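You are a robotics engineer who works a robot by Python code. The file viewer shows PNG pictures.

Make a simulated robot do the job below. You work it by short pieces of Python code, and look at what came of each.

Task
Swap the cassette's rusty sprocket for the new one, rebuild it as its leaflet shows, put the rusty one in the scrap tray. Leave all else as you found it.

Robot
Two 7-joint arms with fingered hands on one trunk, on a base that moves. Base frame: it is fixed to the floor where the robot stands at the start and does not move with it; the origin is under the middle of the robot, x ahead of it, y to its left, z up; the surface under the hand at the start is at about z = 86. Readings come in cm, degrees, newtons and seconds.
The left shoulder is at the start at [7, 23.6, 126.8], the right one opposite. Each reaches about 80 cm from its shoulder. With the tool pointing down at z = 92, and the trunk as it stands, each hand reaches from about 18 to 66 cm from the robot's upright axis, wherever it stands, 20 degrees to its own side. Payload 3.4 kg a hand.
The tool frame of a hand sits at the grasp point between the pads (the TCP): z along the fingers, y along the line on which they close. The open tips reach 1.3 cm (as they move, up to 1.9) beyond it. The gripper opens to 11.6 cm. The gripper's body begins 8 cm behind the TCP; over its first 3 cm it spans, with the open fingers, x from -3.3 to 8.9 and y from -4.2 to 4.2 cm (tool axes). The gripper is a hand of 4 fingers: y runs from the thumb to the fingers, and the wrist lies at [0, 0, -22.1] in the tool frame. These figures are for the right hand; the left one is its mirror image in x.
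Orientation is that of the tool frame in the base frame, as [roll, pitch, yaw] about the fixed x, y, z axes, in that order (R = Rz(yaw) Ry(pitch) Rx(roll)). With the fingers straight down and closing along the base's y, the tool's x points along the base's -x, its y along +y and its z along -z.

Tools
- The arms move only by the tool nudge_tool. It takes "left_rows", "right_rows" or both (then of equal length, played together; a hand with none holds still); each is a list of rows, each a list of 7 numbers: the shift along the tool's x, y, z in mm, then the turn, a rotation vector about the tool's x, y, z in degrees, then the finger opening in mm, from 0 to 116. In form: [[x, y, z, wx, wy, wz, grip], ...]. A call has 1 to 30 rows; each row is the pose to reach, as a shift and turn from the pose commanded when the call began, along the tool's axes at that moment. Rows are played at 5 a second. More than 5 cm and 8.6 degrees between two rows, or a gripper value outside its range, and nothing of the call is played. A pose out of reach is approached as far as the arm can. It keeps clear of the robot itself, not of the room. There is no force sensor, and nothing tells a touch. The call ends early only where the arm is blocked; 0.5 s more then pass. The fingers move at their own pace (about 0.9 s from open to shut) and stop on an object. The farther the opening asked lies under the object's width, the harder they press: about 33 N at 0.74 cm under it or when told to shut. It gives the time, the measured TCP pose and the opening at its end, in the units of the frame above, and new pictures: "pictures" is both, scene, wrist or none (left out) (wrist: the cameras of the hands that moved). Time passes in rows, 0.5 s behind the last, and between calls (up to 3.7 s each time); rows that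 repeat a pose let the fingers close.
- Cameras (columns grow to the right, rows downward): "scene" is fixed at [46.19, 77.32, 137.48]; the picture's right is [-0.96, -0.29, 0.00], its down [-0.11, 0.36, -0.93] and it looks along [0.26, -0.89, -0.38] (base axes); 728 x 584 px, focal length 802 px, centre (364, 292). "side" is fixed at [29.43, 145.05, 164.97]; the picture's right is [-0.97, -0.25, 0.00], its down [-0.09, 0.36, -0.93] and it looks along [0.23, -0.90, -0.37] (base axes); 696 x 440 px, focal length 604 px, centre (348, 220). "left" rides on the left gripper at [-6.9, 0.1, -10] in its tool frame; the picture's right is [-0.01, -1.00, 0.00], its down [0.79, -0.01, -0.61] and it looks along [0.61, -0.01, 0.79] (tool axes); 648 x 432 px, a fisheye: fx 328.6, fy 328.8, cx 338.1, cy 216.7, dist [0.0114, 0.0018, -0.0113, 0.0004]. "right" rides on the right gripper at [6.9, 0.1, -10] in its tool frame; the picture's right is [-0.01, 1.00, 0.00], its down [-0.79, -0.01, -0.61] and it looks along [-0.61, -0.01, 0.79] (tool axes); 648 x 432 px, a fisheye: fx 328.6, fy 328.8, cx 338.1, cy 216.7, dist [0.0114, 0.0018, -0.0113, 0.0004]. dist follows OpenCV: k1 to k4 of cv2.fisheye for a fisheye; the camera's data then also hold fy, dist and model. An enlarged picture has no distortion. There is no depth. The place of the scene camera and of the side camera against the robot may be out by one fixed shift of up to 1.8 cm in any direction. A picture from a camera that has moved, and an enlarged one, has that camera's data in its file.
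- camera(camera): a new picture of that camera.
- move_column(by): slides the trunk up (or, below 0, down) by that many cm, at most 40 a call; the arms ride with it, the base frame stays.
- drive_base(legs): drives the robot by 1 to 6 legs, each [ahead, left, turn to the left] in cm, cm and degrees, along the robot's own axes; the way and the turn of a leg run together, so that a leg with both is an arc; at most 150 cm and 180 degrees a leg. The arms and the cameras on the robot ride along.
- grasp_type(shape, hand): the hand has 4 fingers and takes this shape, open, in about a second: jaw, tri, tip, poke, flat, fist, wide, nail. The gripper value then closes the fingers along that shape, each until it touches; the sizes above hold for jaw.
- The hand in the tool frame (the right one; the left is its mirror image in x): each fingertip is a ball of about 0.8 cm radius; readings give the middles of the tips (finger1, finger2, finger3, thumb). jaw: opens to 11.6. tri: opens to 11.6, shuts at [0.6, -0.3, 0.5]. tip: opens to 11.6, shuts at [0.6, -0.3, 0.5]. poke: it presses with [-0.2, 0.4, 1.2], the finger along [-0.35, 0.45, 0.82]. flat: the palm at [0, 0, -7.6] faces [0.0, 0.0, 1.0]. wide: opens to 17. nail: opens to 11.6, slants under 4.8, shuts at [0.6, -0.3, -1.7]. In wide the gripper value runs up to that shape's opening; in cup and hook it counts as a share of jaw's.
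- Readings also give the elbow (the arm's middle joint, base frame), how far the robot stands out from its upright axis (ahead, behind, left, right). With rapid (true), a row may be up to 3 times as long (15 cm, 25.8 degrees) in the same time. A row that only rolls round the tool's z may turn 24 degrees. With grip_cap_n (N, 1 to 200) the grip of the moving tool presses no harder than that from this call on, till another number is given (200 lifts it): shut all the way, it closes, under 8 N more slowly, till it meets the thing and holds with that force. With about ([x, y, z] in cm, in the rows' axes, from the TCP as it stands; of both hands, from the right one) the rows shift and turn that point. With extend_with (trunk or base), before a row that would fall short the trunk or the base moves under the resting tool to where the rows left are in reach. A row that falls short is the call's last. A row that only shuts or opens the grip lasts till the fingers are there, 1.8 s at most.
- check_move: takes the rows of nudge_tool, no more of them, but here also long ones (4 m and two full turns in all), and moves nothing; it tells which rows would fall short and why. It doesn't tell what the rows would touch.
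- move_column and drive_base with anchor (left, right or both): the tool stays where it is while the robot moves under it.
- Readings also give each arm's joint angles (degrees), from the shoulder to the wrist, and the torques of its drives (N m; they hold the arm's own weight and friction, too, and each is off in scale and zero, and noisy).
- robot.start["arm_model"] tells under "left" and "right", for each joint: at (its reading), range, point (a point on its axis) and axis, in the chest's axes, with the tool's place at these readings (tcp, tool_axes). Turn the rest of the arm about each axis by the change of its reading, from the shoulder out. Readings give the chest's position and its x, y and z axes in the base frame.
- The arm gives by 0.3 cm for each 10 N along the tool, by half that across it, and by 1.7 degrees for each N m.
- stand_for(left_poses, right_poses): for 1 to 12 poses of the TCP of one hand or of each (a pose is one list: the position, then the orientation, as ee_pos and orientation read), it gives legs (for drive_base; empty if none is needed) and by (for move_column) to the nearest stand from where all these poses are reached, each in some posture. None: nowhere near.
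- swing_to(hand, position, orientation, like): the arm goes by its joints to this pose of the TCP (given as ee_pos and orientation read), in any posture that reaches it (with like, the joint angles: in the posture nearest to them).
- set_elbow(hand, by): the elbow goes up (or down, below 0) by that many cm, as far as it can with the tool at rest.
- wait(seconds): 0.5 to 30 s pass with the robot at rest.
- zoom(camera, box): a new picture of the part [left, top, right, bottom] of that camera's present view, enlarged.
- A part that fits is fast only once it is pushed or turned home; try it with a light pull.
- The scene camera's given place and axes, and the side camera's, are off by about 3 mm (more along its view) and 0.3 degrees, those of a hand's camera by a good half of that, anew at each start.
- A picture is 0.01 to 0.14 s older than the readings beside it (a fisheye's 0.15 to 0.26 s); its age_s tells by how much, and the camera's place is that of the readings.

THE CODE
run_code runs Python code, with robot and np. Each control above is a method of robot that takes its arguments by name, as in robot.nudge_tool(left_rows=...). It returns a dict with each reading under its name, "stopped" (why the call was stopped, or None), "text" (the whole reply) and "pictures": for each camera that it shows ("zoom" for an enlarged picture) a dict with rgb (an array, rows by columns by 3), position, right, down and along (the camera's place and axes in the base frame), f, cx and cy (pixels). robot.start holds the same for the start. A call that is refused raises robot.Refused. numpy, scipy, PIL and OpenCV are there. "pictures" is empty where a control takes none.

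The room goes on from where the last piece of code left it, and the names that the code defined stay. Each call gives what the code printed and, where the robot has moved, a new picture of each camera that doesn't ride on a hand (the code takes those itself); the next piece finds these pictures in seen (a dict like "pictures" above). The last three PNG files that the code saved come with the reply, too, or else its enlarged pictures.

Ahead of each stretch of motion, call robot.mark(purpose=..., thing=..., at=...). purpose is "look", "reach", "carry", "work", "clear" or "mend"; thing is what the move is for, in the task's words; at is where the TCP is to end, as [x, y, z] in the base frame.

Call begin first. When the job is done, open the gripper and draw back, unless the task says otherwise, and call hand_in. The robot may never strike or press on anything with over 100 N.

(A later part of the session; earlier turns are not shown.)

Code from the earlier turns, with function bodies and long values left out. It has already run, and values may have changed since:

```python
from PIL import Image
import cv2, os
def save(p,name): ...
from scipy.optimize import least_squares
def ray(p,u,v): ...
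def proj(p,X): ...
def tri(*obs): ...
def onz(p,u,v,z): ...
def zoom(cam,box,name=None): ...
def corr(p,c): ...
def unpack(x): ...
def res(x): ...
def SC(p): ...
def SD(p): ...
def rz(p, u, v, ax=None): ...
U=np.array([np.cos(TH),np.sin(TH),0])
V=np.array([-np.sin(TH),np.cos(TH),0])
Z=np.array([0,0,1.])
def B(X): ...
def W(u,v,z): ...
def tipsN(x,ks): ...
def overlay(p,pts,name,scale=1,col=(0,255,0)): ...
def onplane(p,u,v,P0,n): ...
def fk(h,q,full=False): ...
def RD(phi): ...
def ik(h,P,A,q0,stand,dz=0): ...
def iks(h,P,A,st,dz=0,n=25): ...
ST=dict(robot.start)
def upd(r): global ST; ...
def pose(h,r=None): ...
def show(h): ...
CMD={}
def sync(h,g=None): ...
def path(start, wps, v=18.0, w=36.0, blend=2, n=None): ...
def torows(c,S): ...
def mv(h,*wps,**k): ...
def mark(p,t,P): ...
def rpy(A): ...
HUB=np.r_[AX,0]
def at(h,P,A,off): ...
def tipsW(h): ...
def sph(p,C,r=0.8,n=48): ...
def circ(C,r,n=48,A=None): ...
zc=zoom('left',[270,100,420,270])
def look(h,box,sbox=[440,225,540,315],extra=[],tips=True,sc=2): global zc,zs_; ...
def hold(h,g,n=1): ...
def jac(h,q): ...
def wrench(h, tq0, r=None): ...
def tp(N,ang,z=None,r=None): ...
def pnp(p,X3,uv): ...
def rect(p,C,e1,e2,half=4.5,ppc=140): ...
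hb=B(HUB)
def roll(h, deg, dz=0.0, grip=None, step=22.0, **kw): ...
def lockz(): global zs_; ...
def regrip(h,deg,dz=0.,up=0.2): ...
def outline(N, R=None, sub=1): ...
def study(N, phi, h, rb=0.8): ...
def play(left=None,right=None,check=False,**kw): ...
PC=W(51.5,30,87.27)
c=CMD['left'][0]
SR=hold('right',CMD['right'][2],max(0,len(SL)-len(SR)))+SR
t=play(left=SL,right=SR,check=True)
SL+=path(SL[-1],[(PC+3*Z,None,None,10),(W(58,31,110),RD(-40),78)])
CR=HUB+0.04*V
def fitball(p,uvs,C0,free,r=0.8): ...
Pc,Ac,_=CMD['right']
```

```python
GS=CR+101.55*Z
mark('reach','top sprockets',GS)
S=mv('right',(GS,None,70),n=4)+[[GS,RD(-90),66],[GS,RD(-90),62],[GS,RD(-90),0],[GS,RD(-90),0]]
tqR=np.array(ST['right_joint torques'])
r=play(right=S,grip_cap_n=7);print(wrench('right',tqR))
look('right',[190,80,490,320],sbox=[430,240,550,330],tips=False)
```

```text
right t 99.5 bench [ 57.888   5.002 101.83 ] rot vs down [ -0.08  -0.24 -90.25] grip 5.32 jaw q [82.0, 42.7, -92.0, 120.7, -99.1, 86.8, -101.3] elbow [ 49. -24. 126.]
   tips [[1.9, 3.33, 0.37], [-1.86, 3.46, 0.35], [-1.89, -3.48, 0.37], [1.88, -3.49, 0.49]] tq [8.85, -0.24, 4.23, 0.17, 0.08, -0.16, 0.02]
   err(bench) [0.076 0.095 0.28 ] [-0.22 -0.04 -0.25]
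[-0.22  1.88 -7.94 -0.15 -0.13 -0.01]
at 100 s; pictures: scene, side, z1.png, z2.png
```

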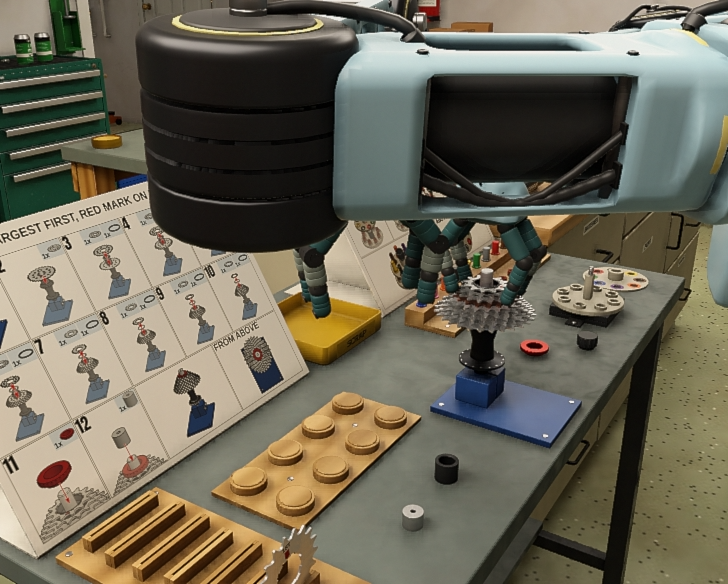

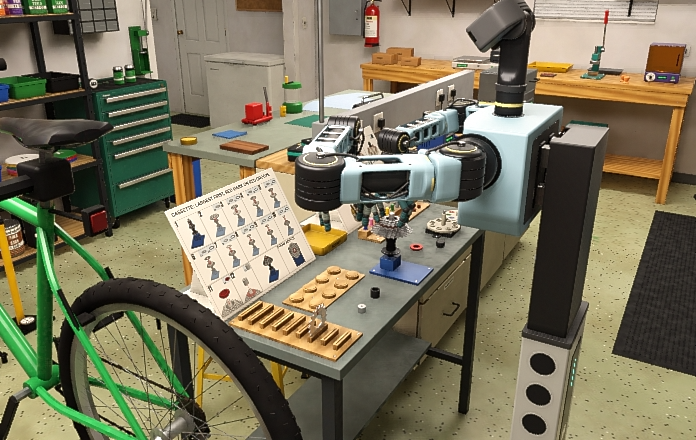

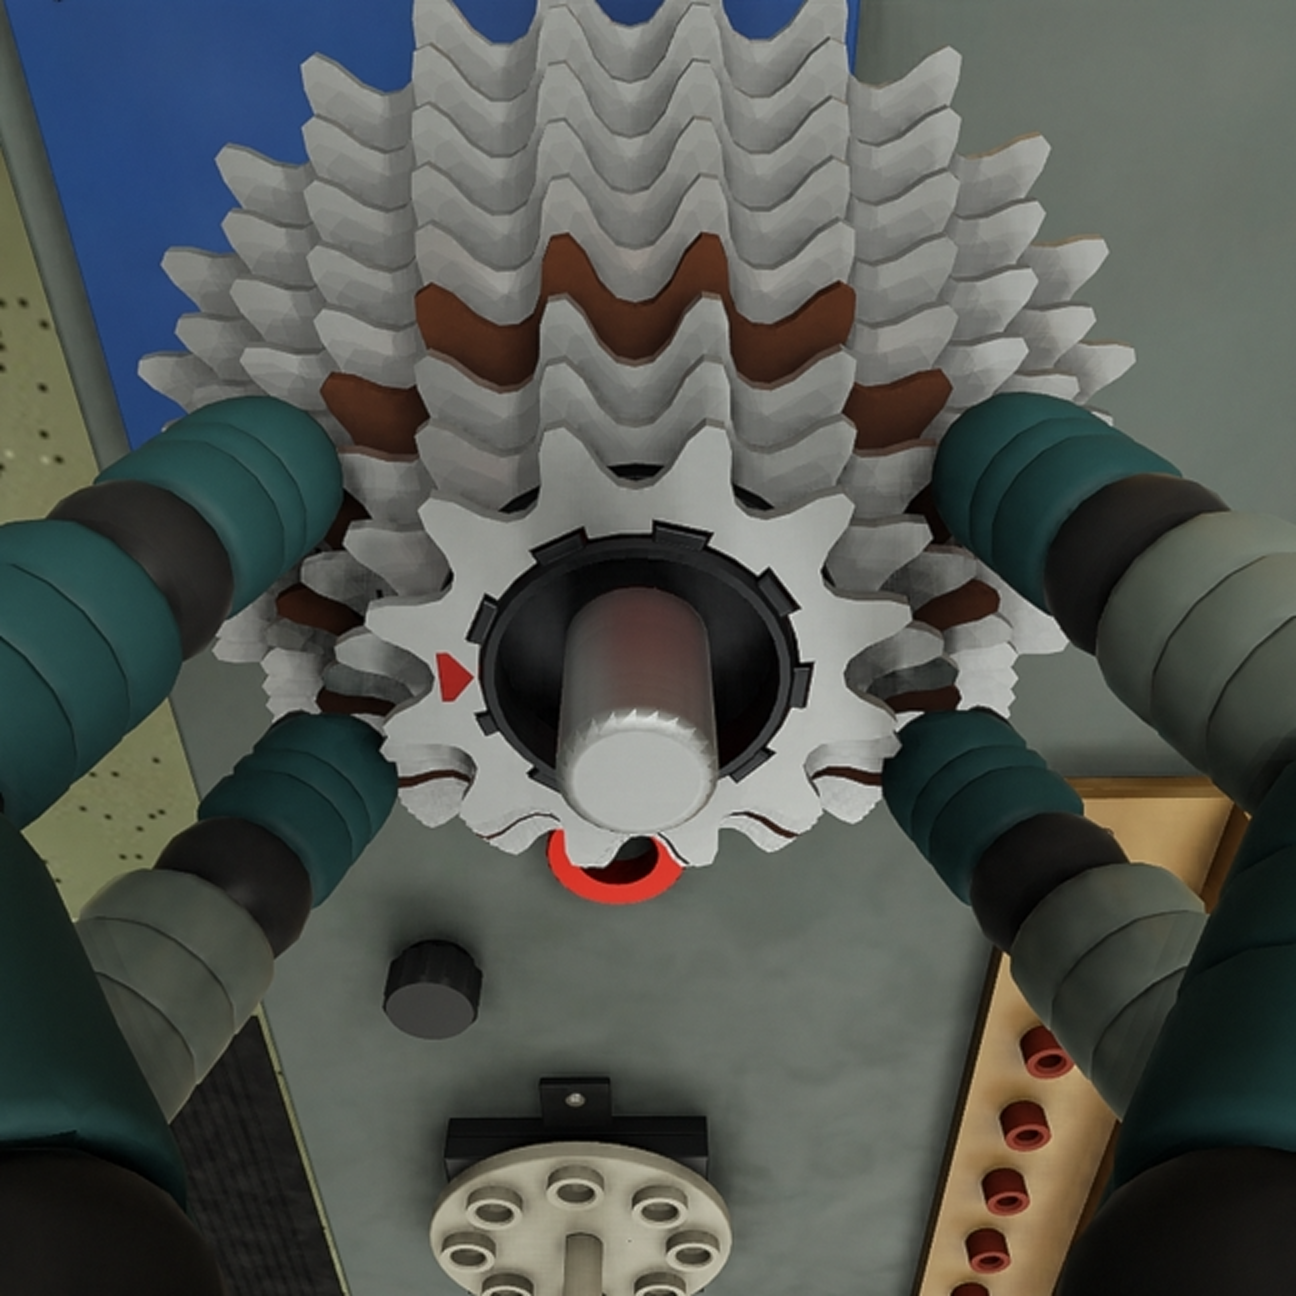

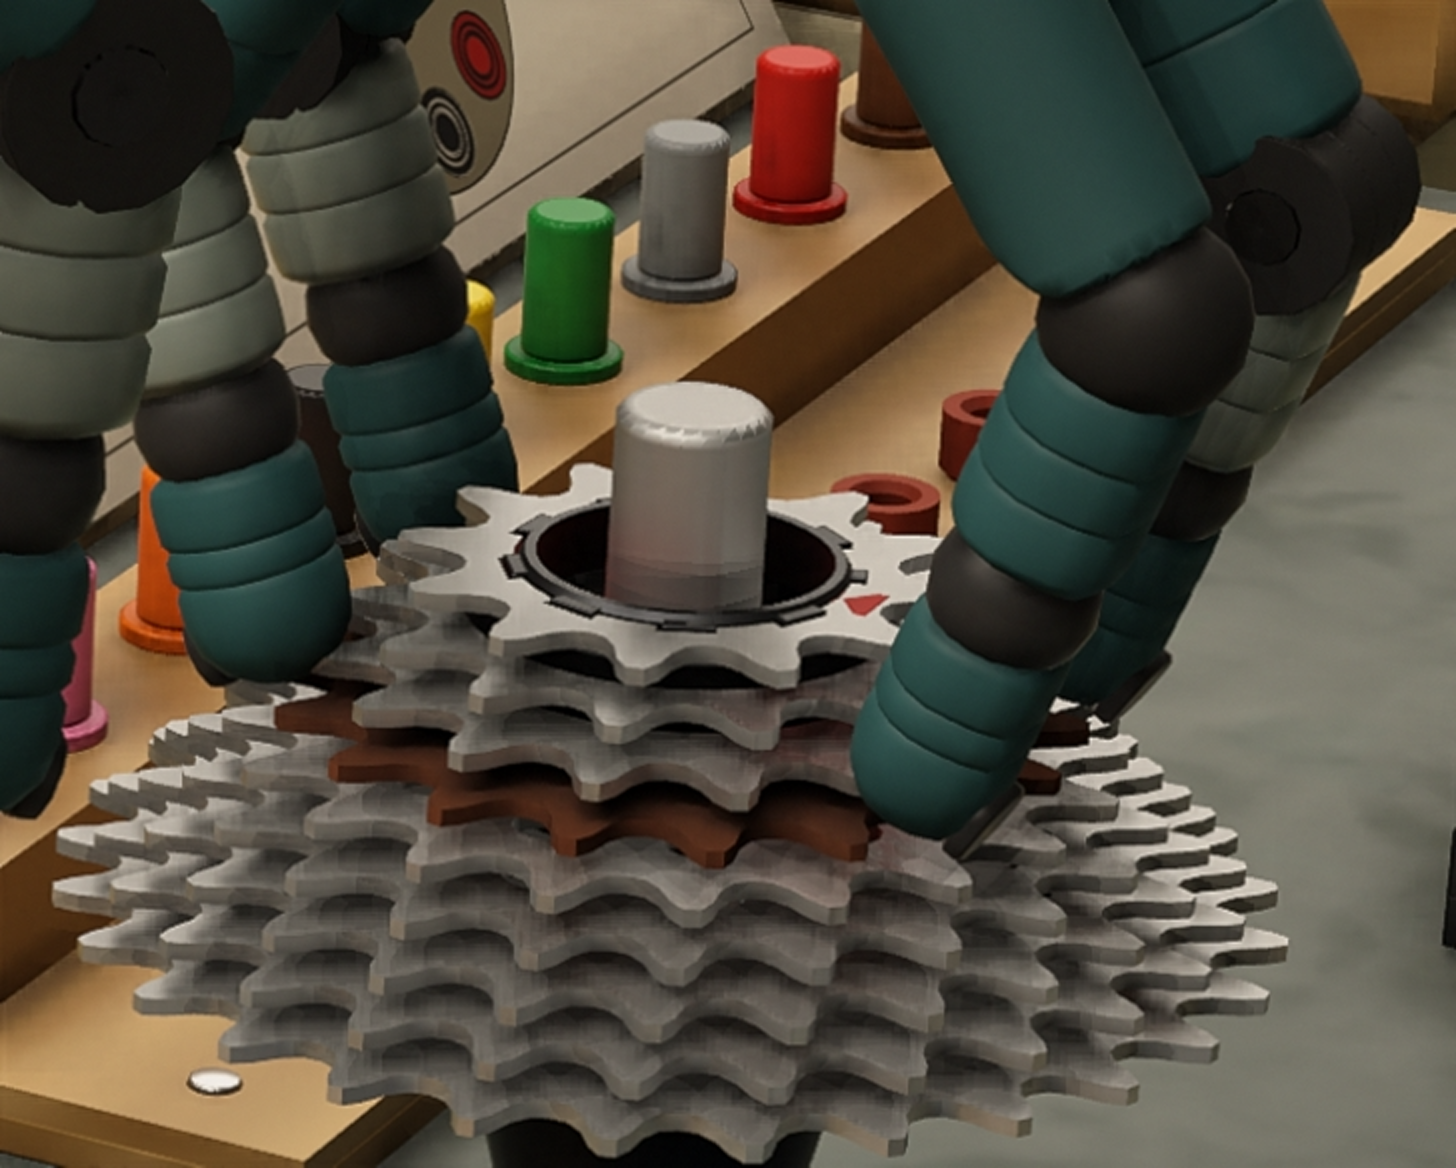

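```python
mark('work','top sprockets',GS+0.6*Z)
r=play(right=mv('right',(GS+0.6*Z,None,None),n=3));print(wrench('right',tqR))
look('right',[190,80,490,320],sbox=[430,240,550,330],tips=False)
```

```text
right t 100.7 bench [ 57.817   5.034 102.33 ] rot vs down [ -0.16  -0.31 -90.25] grip 4.18 jaw q [84.4, 42.5, -95.0, 120.5, -98.3, 84.8, -101.0] elbow [ 49. -24. 128.]
   tips [[1.92, 2.72, 0.44], [-1.87, 2.61, 0.43], [-1.9, -2.62, 0.34], [1.93, -2.81, 0.4]] tq [8.78, -0.14, 4.26, 0.35, 0.42, -0.28, 0.04]
   err(bench) [0.005 0.128 0.18 ] [-0.32 -0.02 -0.25]
[-0.97  1.92 -7.41 -0.01 -0.02 -0.04]
at 101 s; pictures: scene, side, z1.png, z2.png
```

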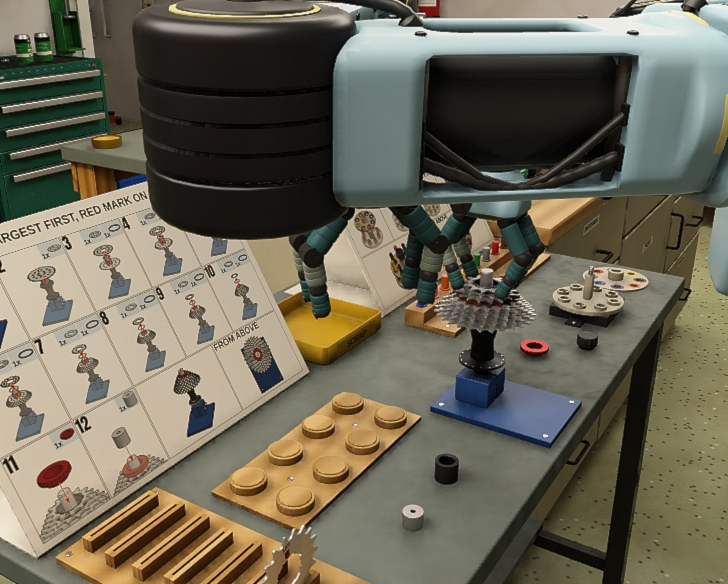

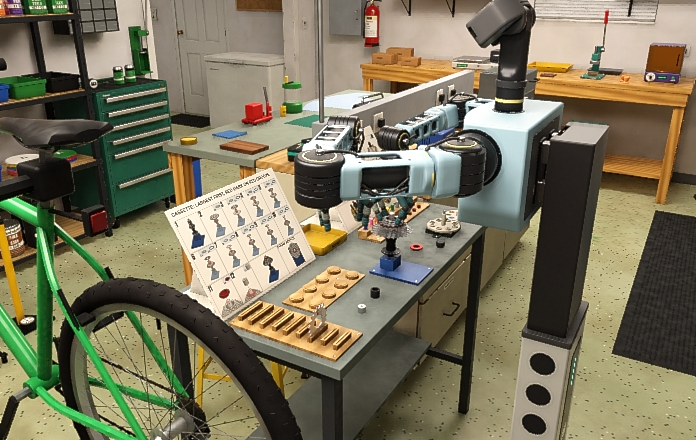

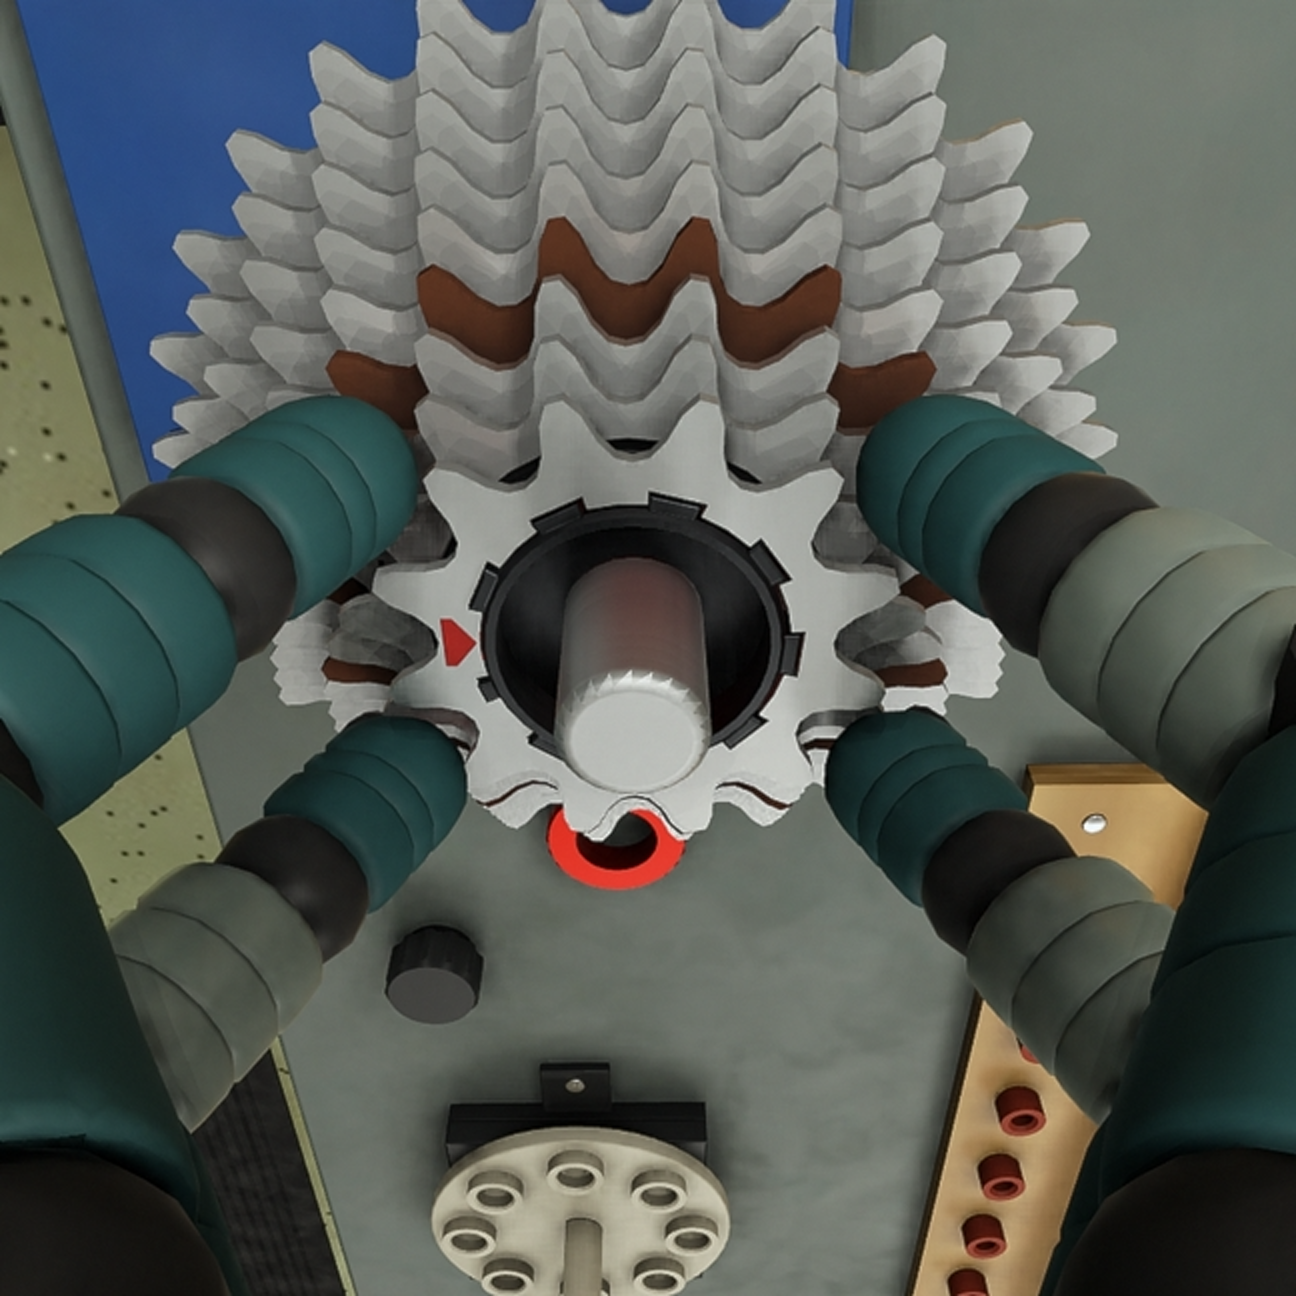

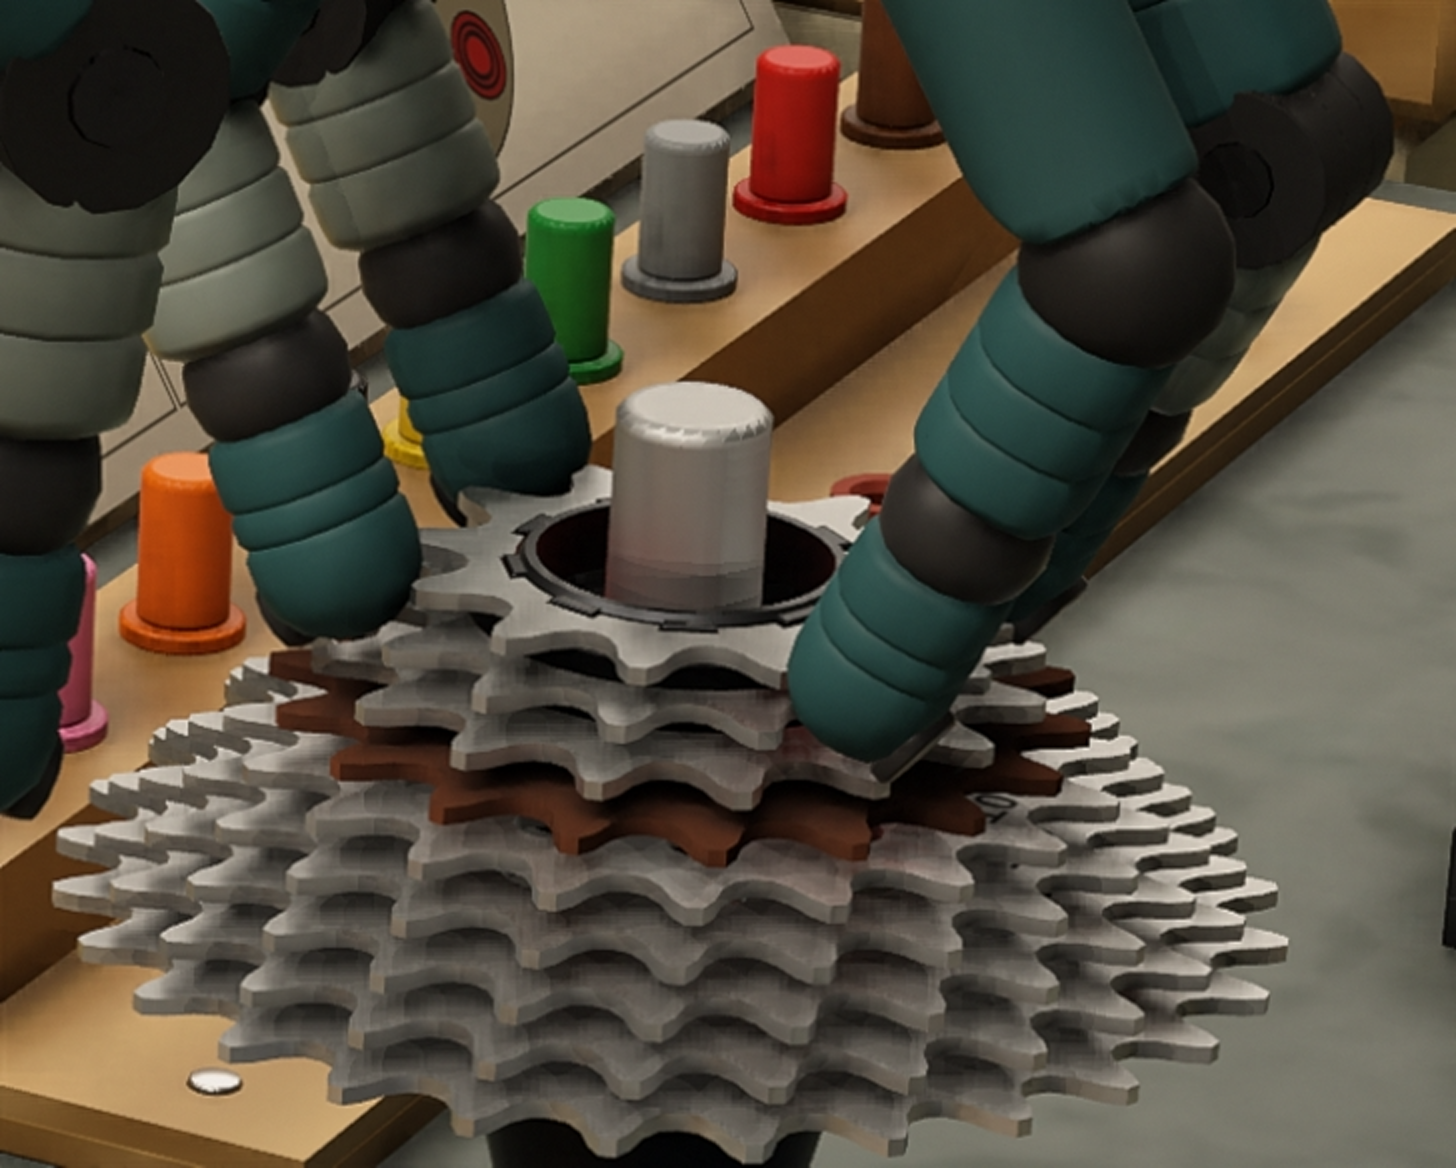

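```python
sA=zs_;cA=zc
r=play(right=mv('right',(GS+1.02*Z,None,None),n=3));print(wrench('right',tqR))
look('right',[190,80,490,320],sbox=[430,240,550,330],tips=False)
```

```text
right t 101.8 bench [ 57.911   4.956 102.52 ] rot vs down [ -0.24  -0.24 -90.25] grip 3.72 jaw q [84.6, 42.5, -94.8, 120.7, -98.0, 85.0, -100.8] elbow [ 49. -24. 128.]
   tips [[1.93, 2.48, 0.38], [-1.86, 2.51, 0.46], [-1.88, -2.58, 0.42], [1.9, -2.6, 0.44]] tq [10.3, -0.16, 6.52, 0.98, 0.08, -0.12, 0.07]
   err(bench) [ 0.1   0.05 -0.05] [-0.29  0.08 -0.25]
[-1.17  1.69 -1.23 -0.12 -0.27 -0.05]
at 102 s; pictures: scene, side, z1.png, z2.png
```

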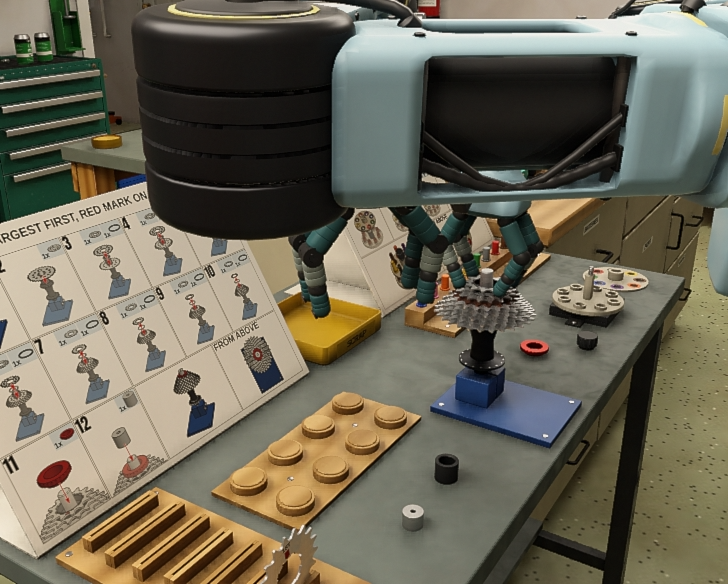

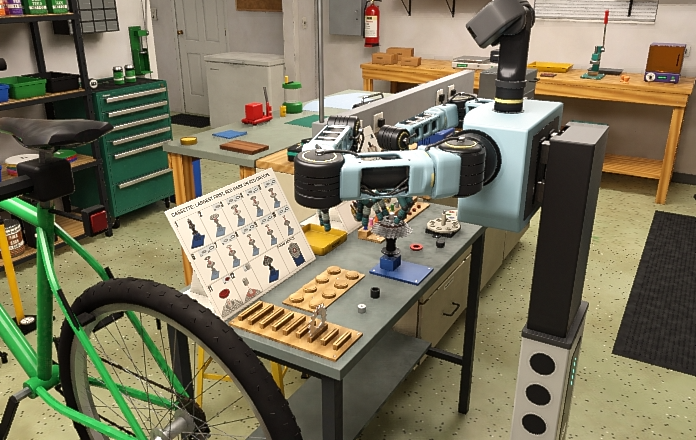

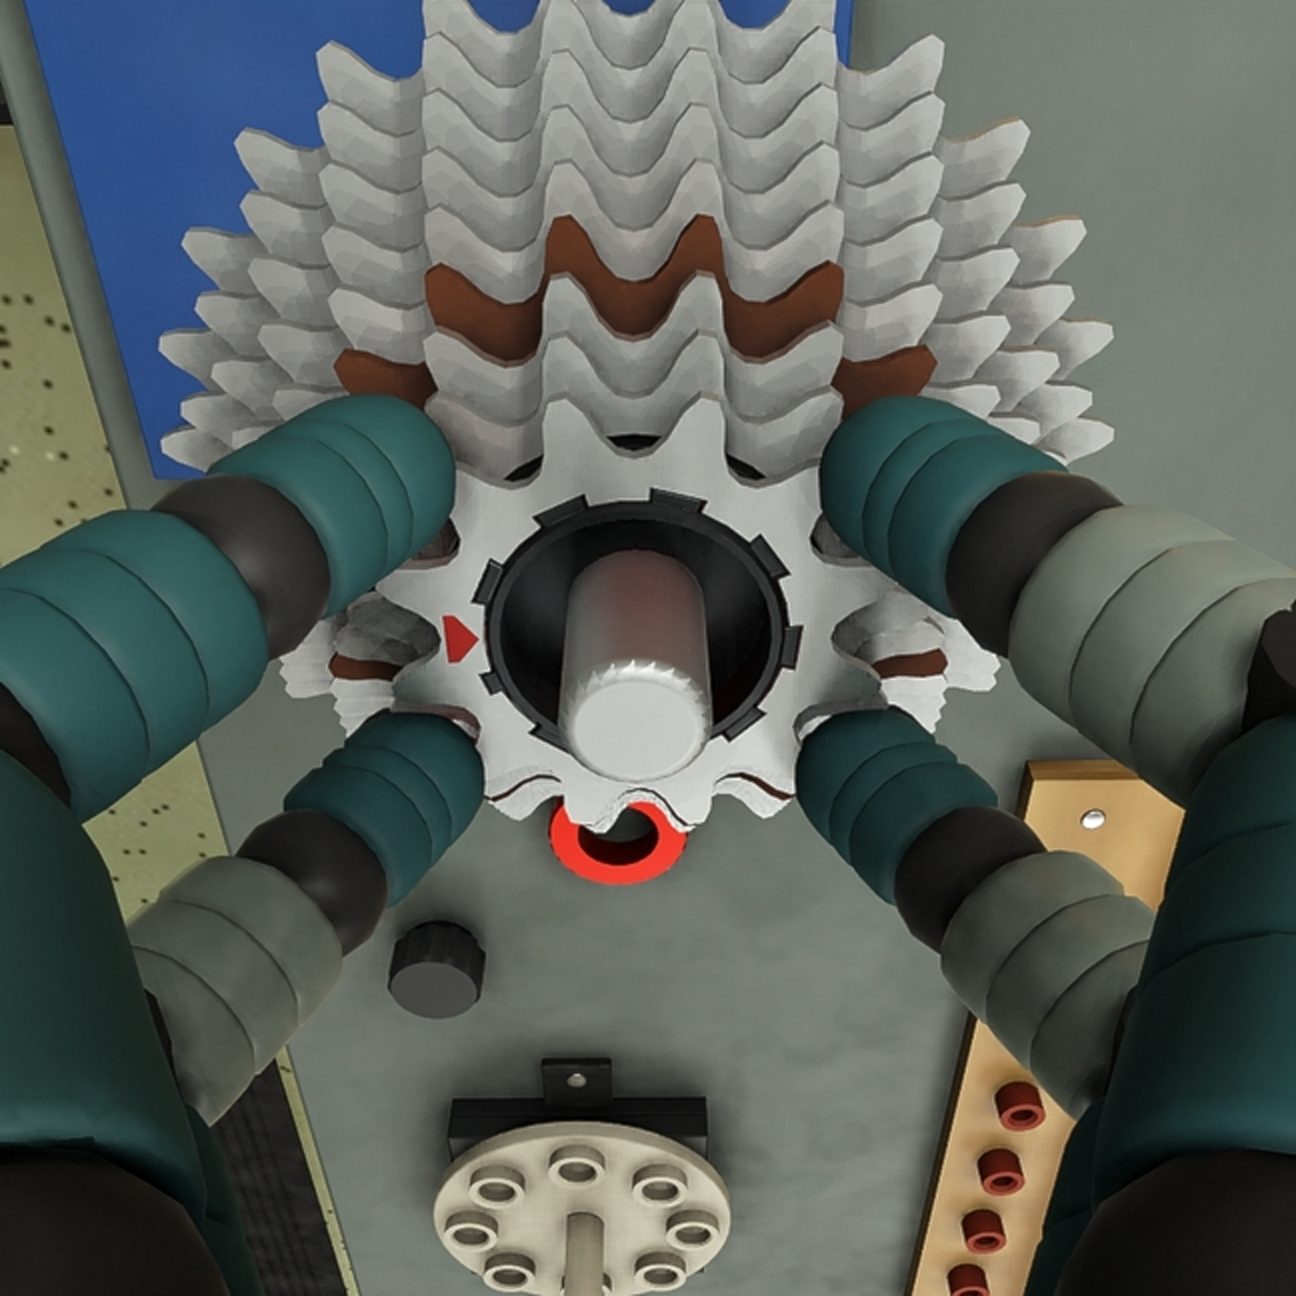

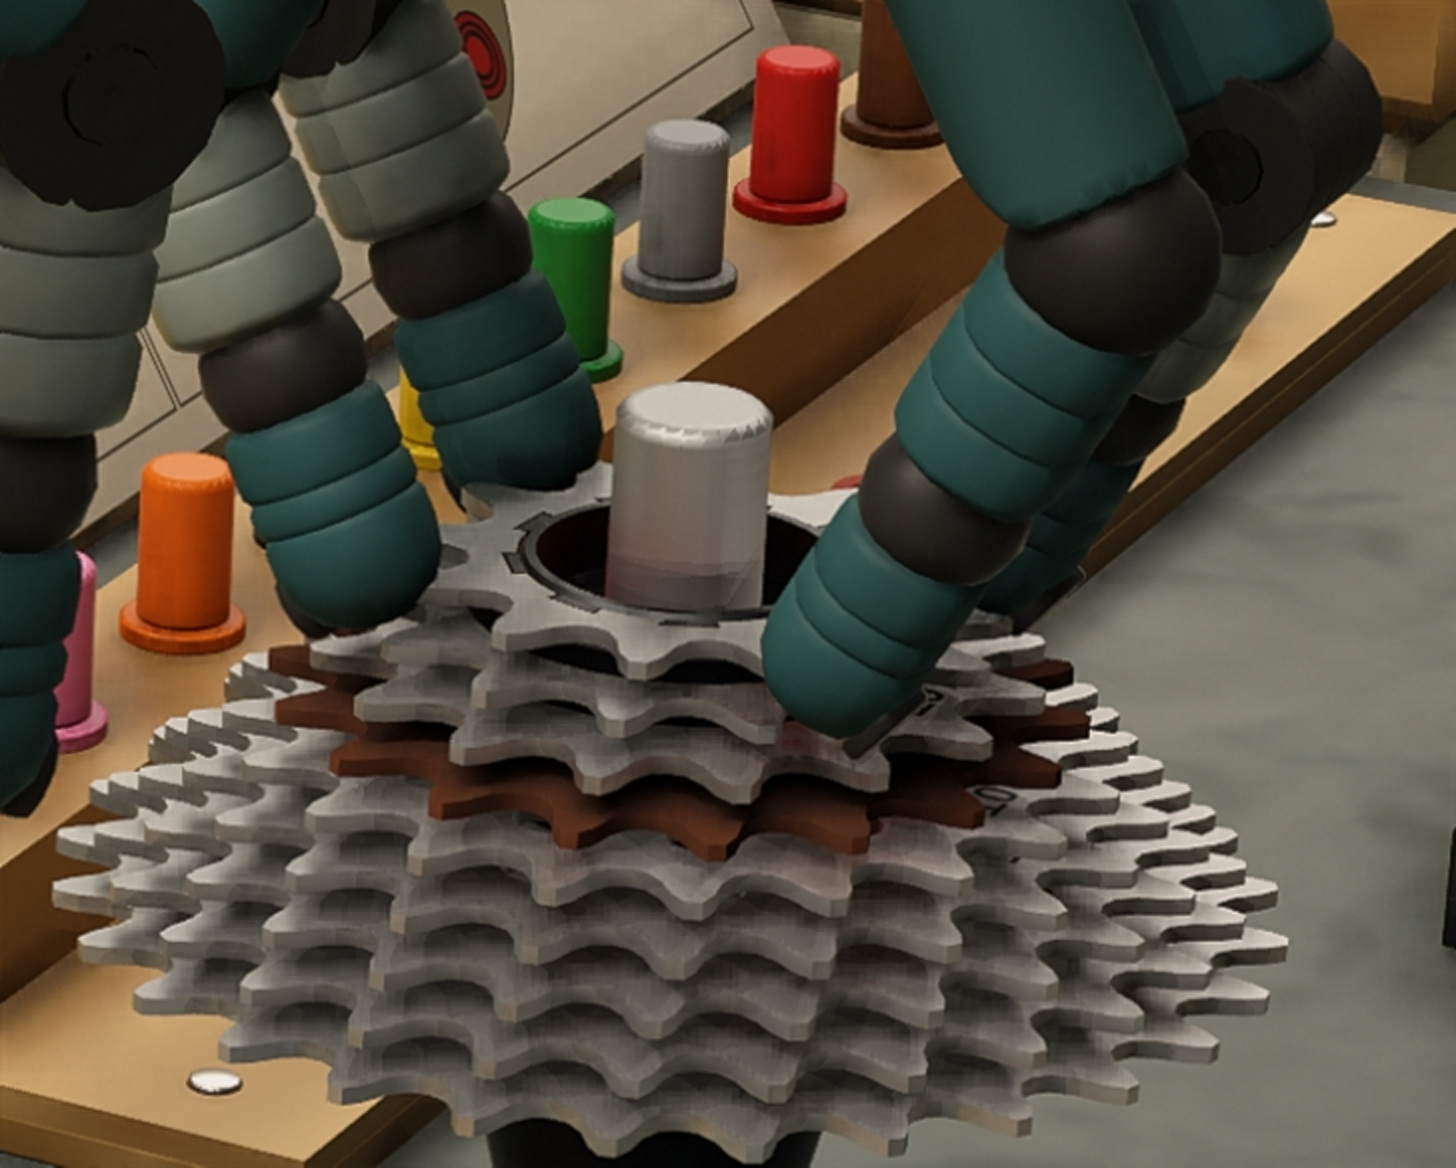

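```python
sB=zs_;cB=zc
def shift(a,b,box):
    x0,y0,x1,y1=[v//2 for v in box]
    A=cv2.cvtColor(a['rgb'],cv2.COLOR_RGB2GRAY).astype(np.float32);Bq=cv2.cvtColor(b['rgb'],cv2.COLOR_RGB2GRAY).astype(np.float32)
    m=25;t=A[y0:y1,x0:x1];w=Bq[y0-m:y1+m,x0-m:x1+m]
    t=cv2.resize(t,None,fx=4,fy=4,interpolation=cv2.INTER_CUBIC);w=cv2.resize(w,None,fx=4,fy=4,interpolation=cv2.INTER_CUBIC)
    R=cv2.matchTemplate(w,t,cv2.TM_CCOEFF_NORMED);_,mx,_,loc=cv2.minMaxLoc(R)
    return loc[0]/4-m,loc[1]/4-m,round(mx,2)
r=play(right=mv('right',(GS+1.14*Z,None,None),n=2));print(wrench('right',tqR))
look('right',[190,80,490,320],sbox=[430,240,550,330],tips=False)
print('px per cm',zs_['f']/94*0.93)
for nm,bx in[('12T',(590,640,700,686)),('14T',(570,700,660,736)),('16T',(550,765,640,800)),('18T',(530,820,610,855))]: print(nm,shift(sB,zs_,bx))
```

```text
right t 102.5 bench [ 57.925   5.054 102.6  ] rot vs down [ -0.16  -0.16 -90.25] grip 3.66 jaw q [84.7, 42.5, -94.7, 120.8, -97.8, 85.1, -100.8] elbow [ 49. -24. 128.]
   tips [[1.93, 2.48, 0.38], [-1.86, 2.51, 0.46], [-1.88, -2.58, 0.42], [1.9, -2.6, 0.44]] tq [11.08, -0.67, 6.67, 0.83, 0.2, -0.1, 0.04]
   err(bench) [ 0.114  0.147 -0.09 ] [-0.19  0.05 -0.25]
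[-1.12  2.14  0.31 -0.21 -0.17 -0.02]
px per cm 48.15322340425533
12T (0.5, -4.5, 0.99)
14T (0.75, -3.75, 0.94)
16T (0.0, 0.75, 0.99)
18T (0.0, 0.25, 0.99)
at 102 s; pictures: scene, side, z1.png, z2.png
```

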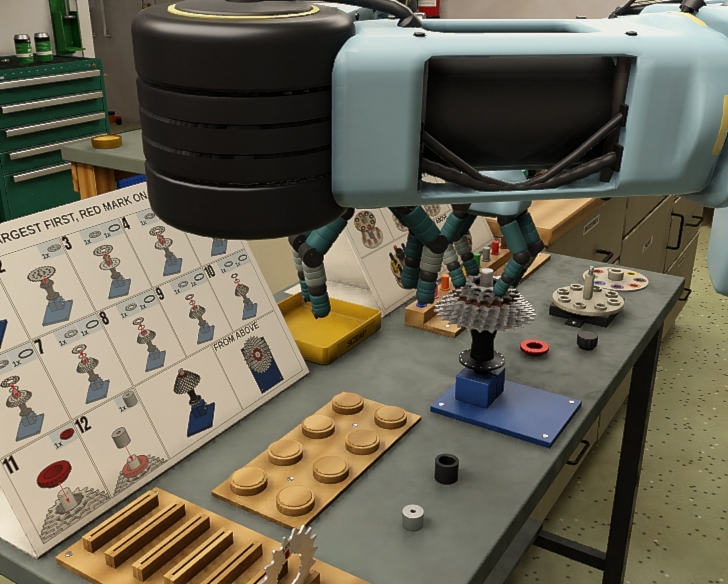

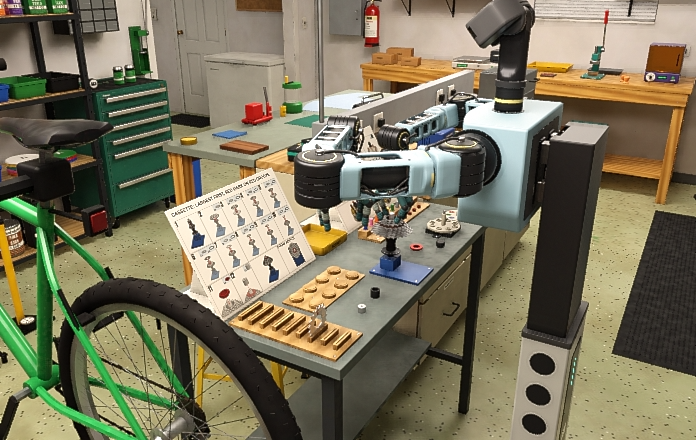

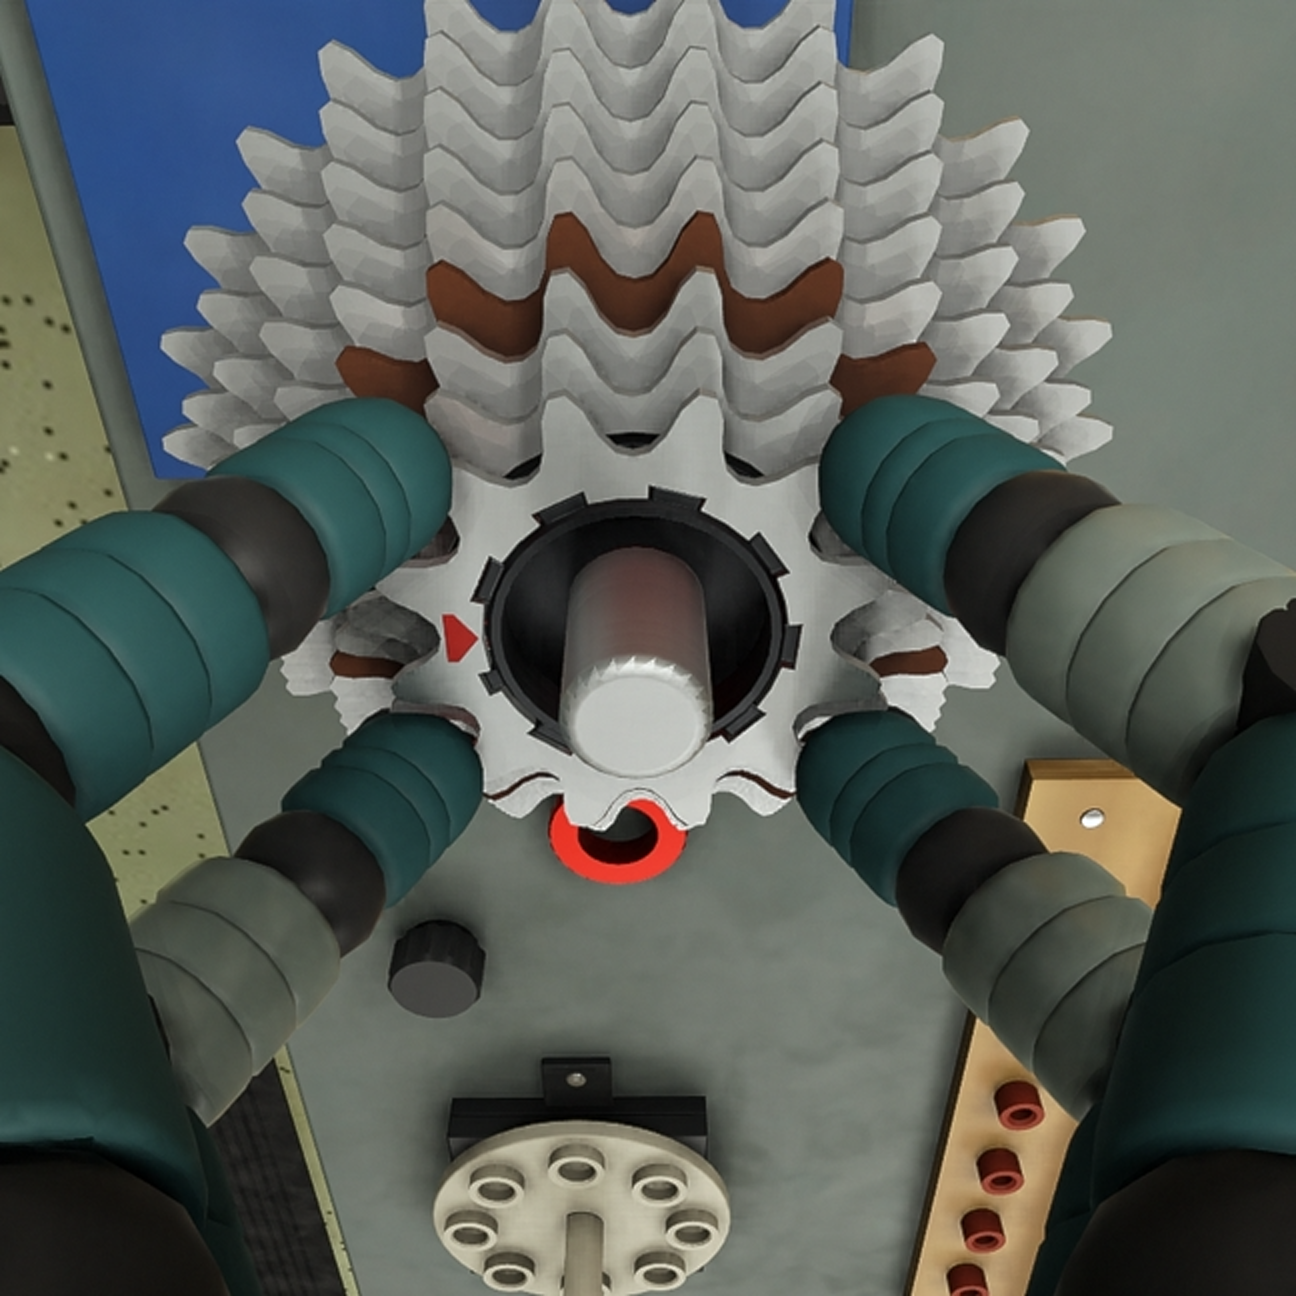

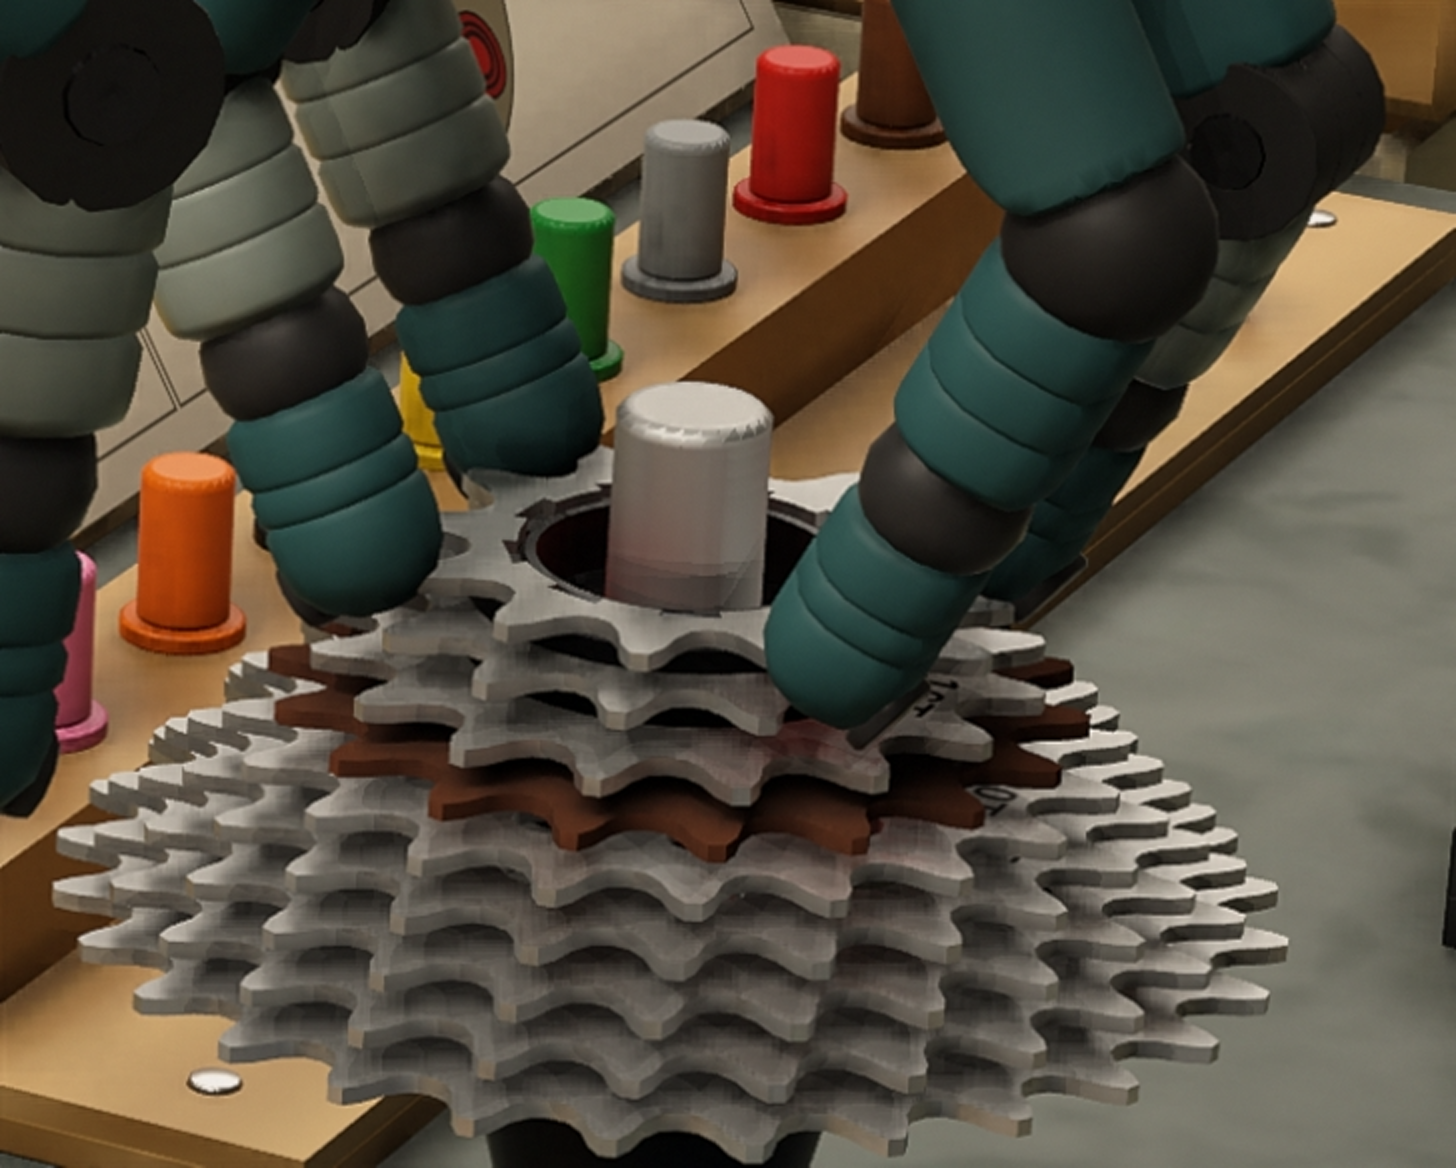

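```python
p=SC(zoom('scene',[484,262,544,310]))
im=rect(p,W(hb[0]-2.7,hb[1]+1.9+0.05,102.0),-U,-Z,2.0,300)
for k in range(0,1201,150): im[k%1200,::4]=(255,255,0);im[::4,k%1200]=(255,255,0)
Image.fromarray(im).save('z1.png')
im=rect(p,W(hb[0]-2.7,hb[1]+2.35+0.05,102.0),-U,-Z,2.0,300)
for k in range(0,1201,150): im[k%1200,::4]=(255,255,0);im[::4,k%1200]=(255,255,0)
Image.fromarray(im).save('z2.png')
a=zoom('left',[330,60,560,290],'z3.png')
```

```text
at 102 s; pictures: z1.png, z2.png, z3.png
```

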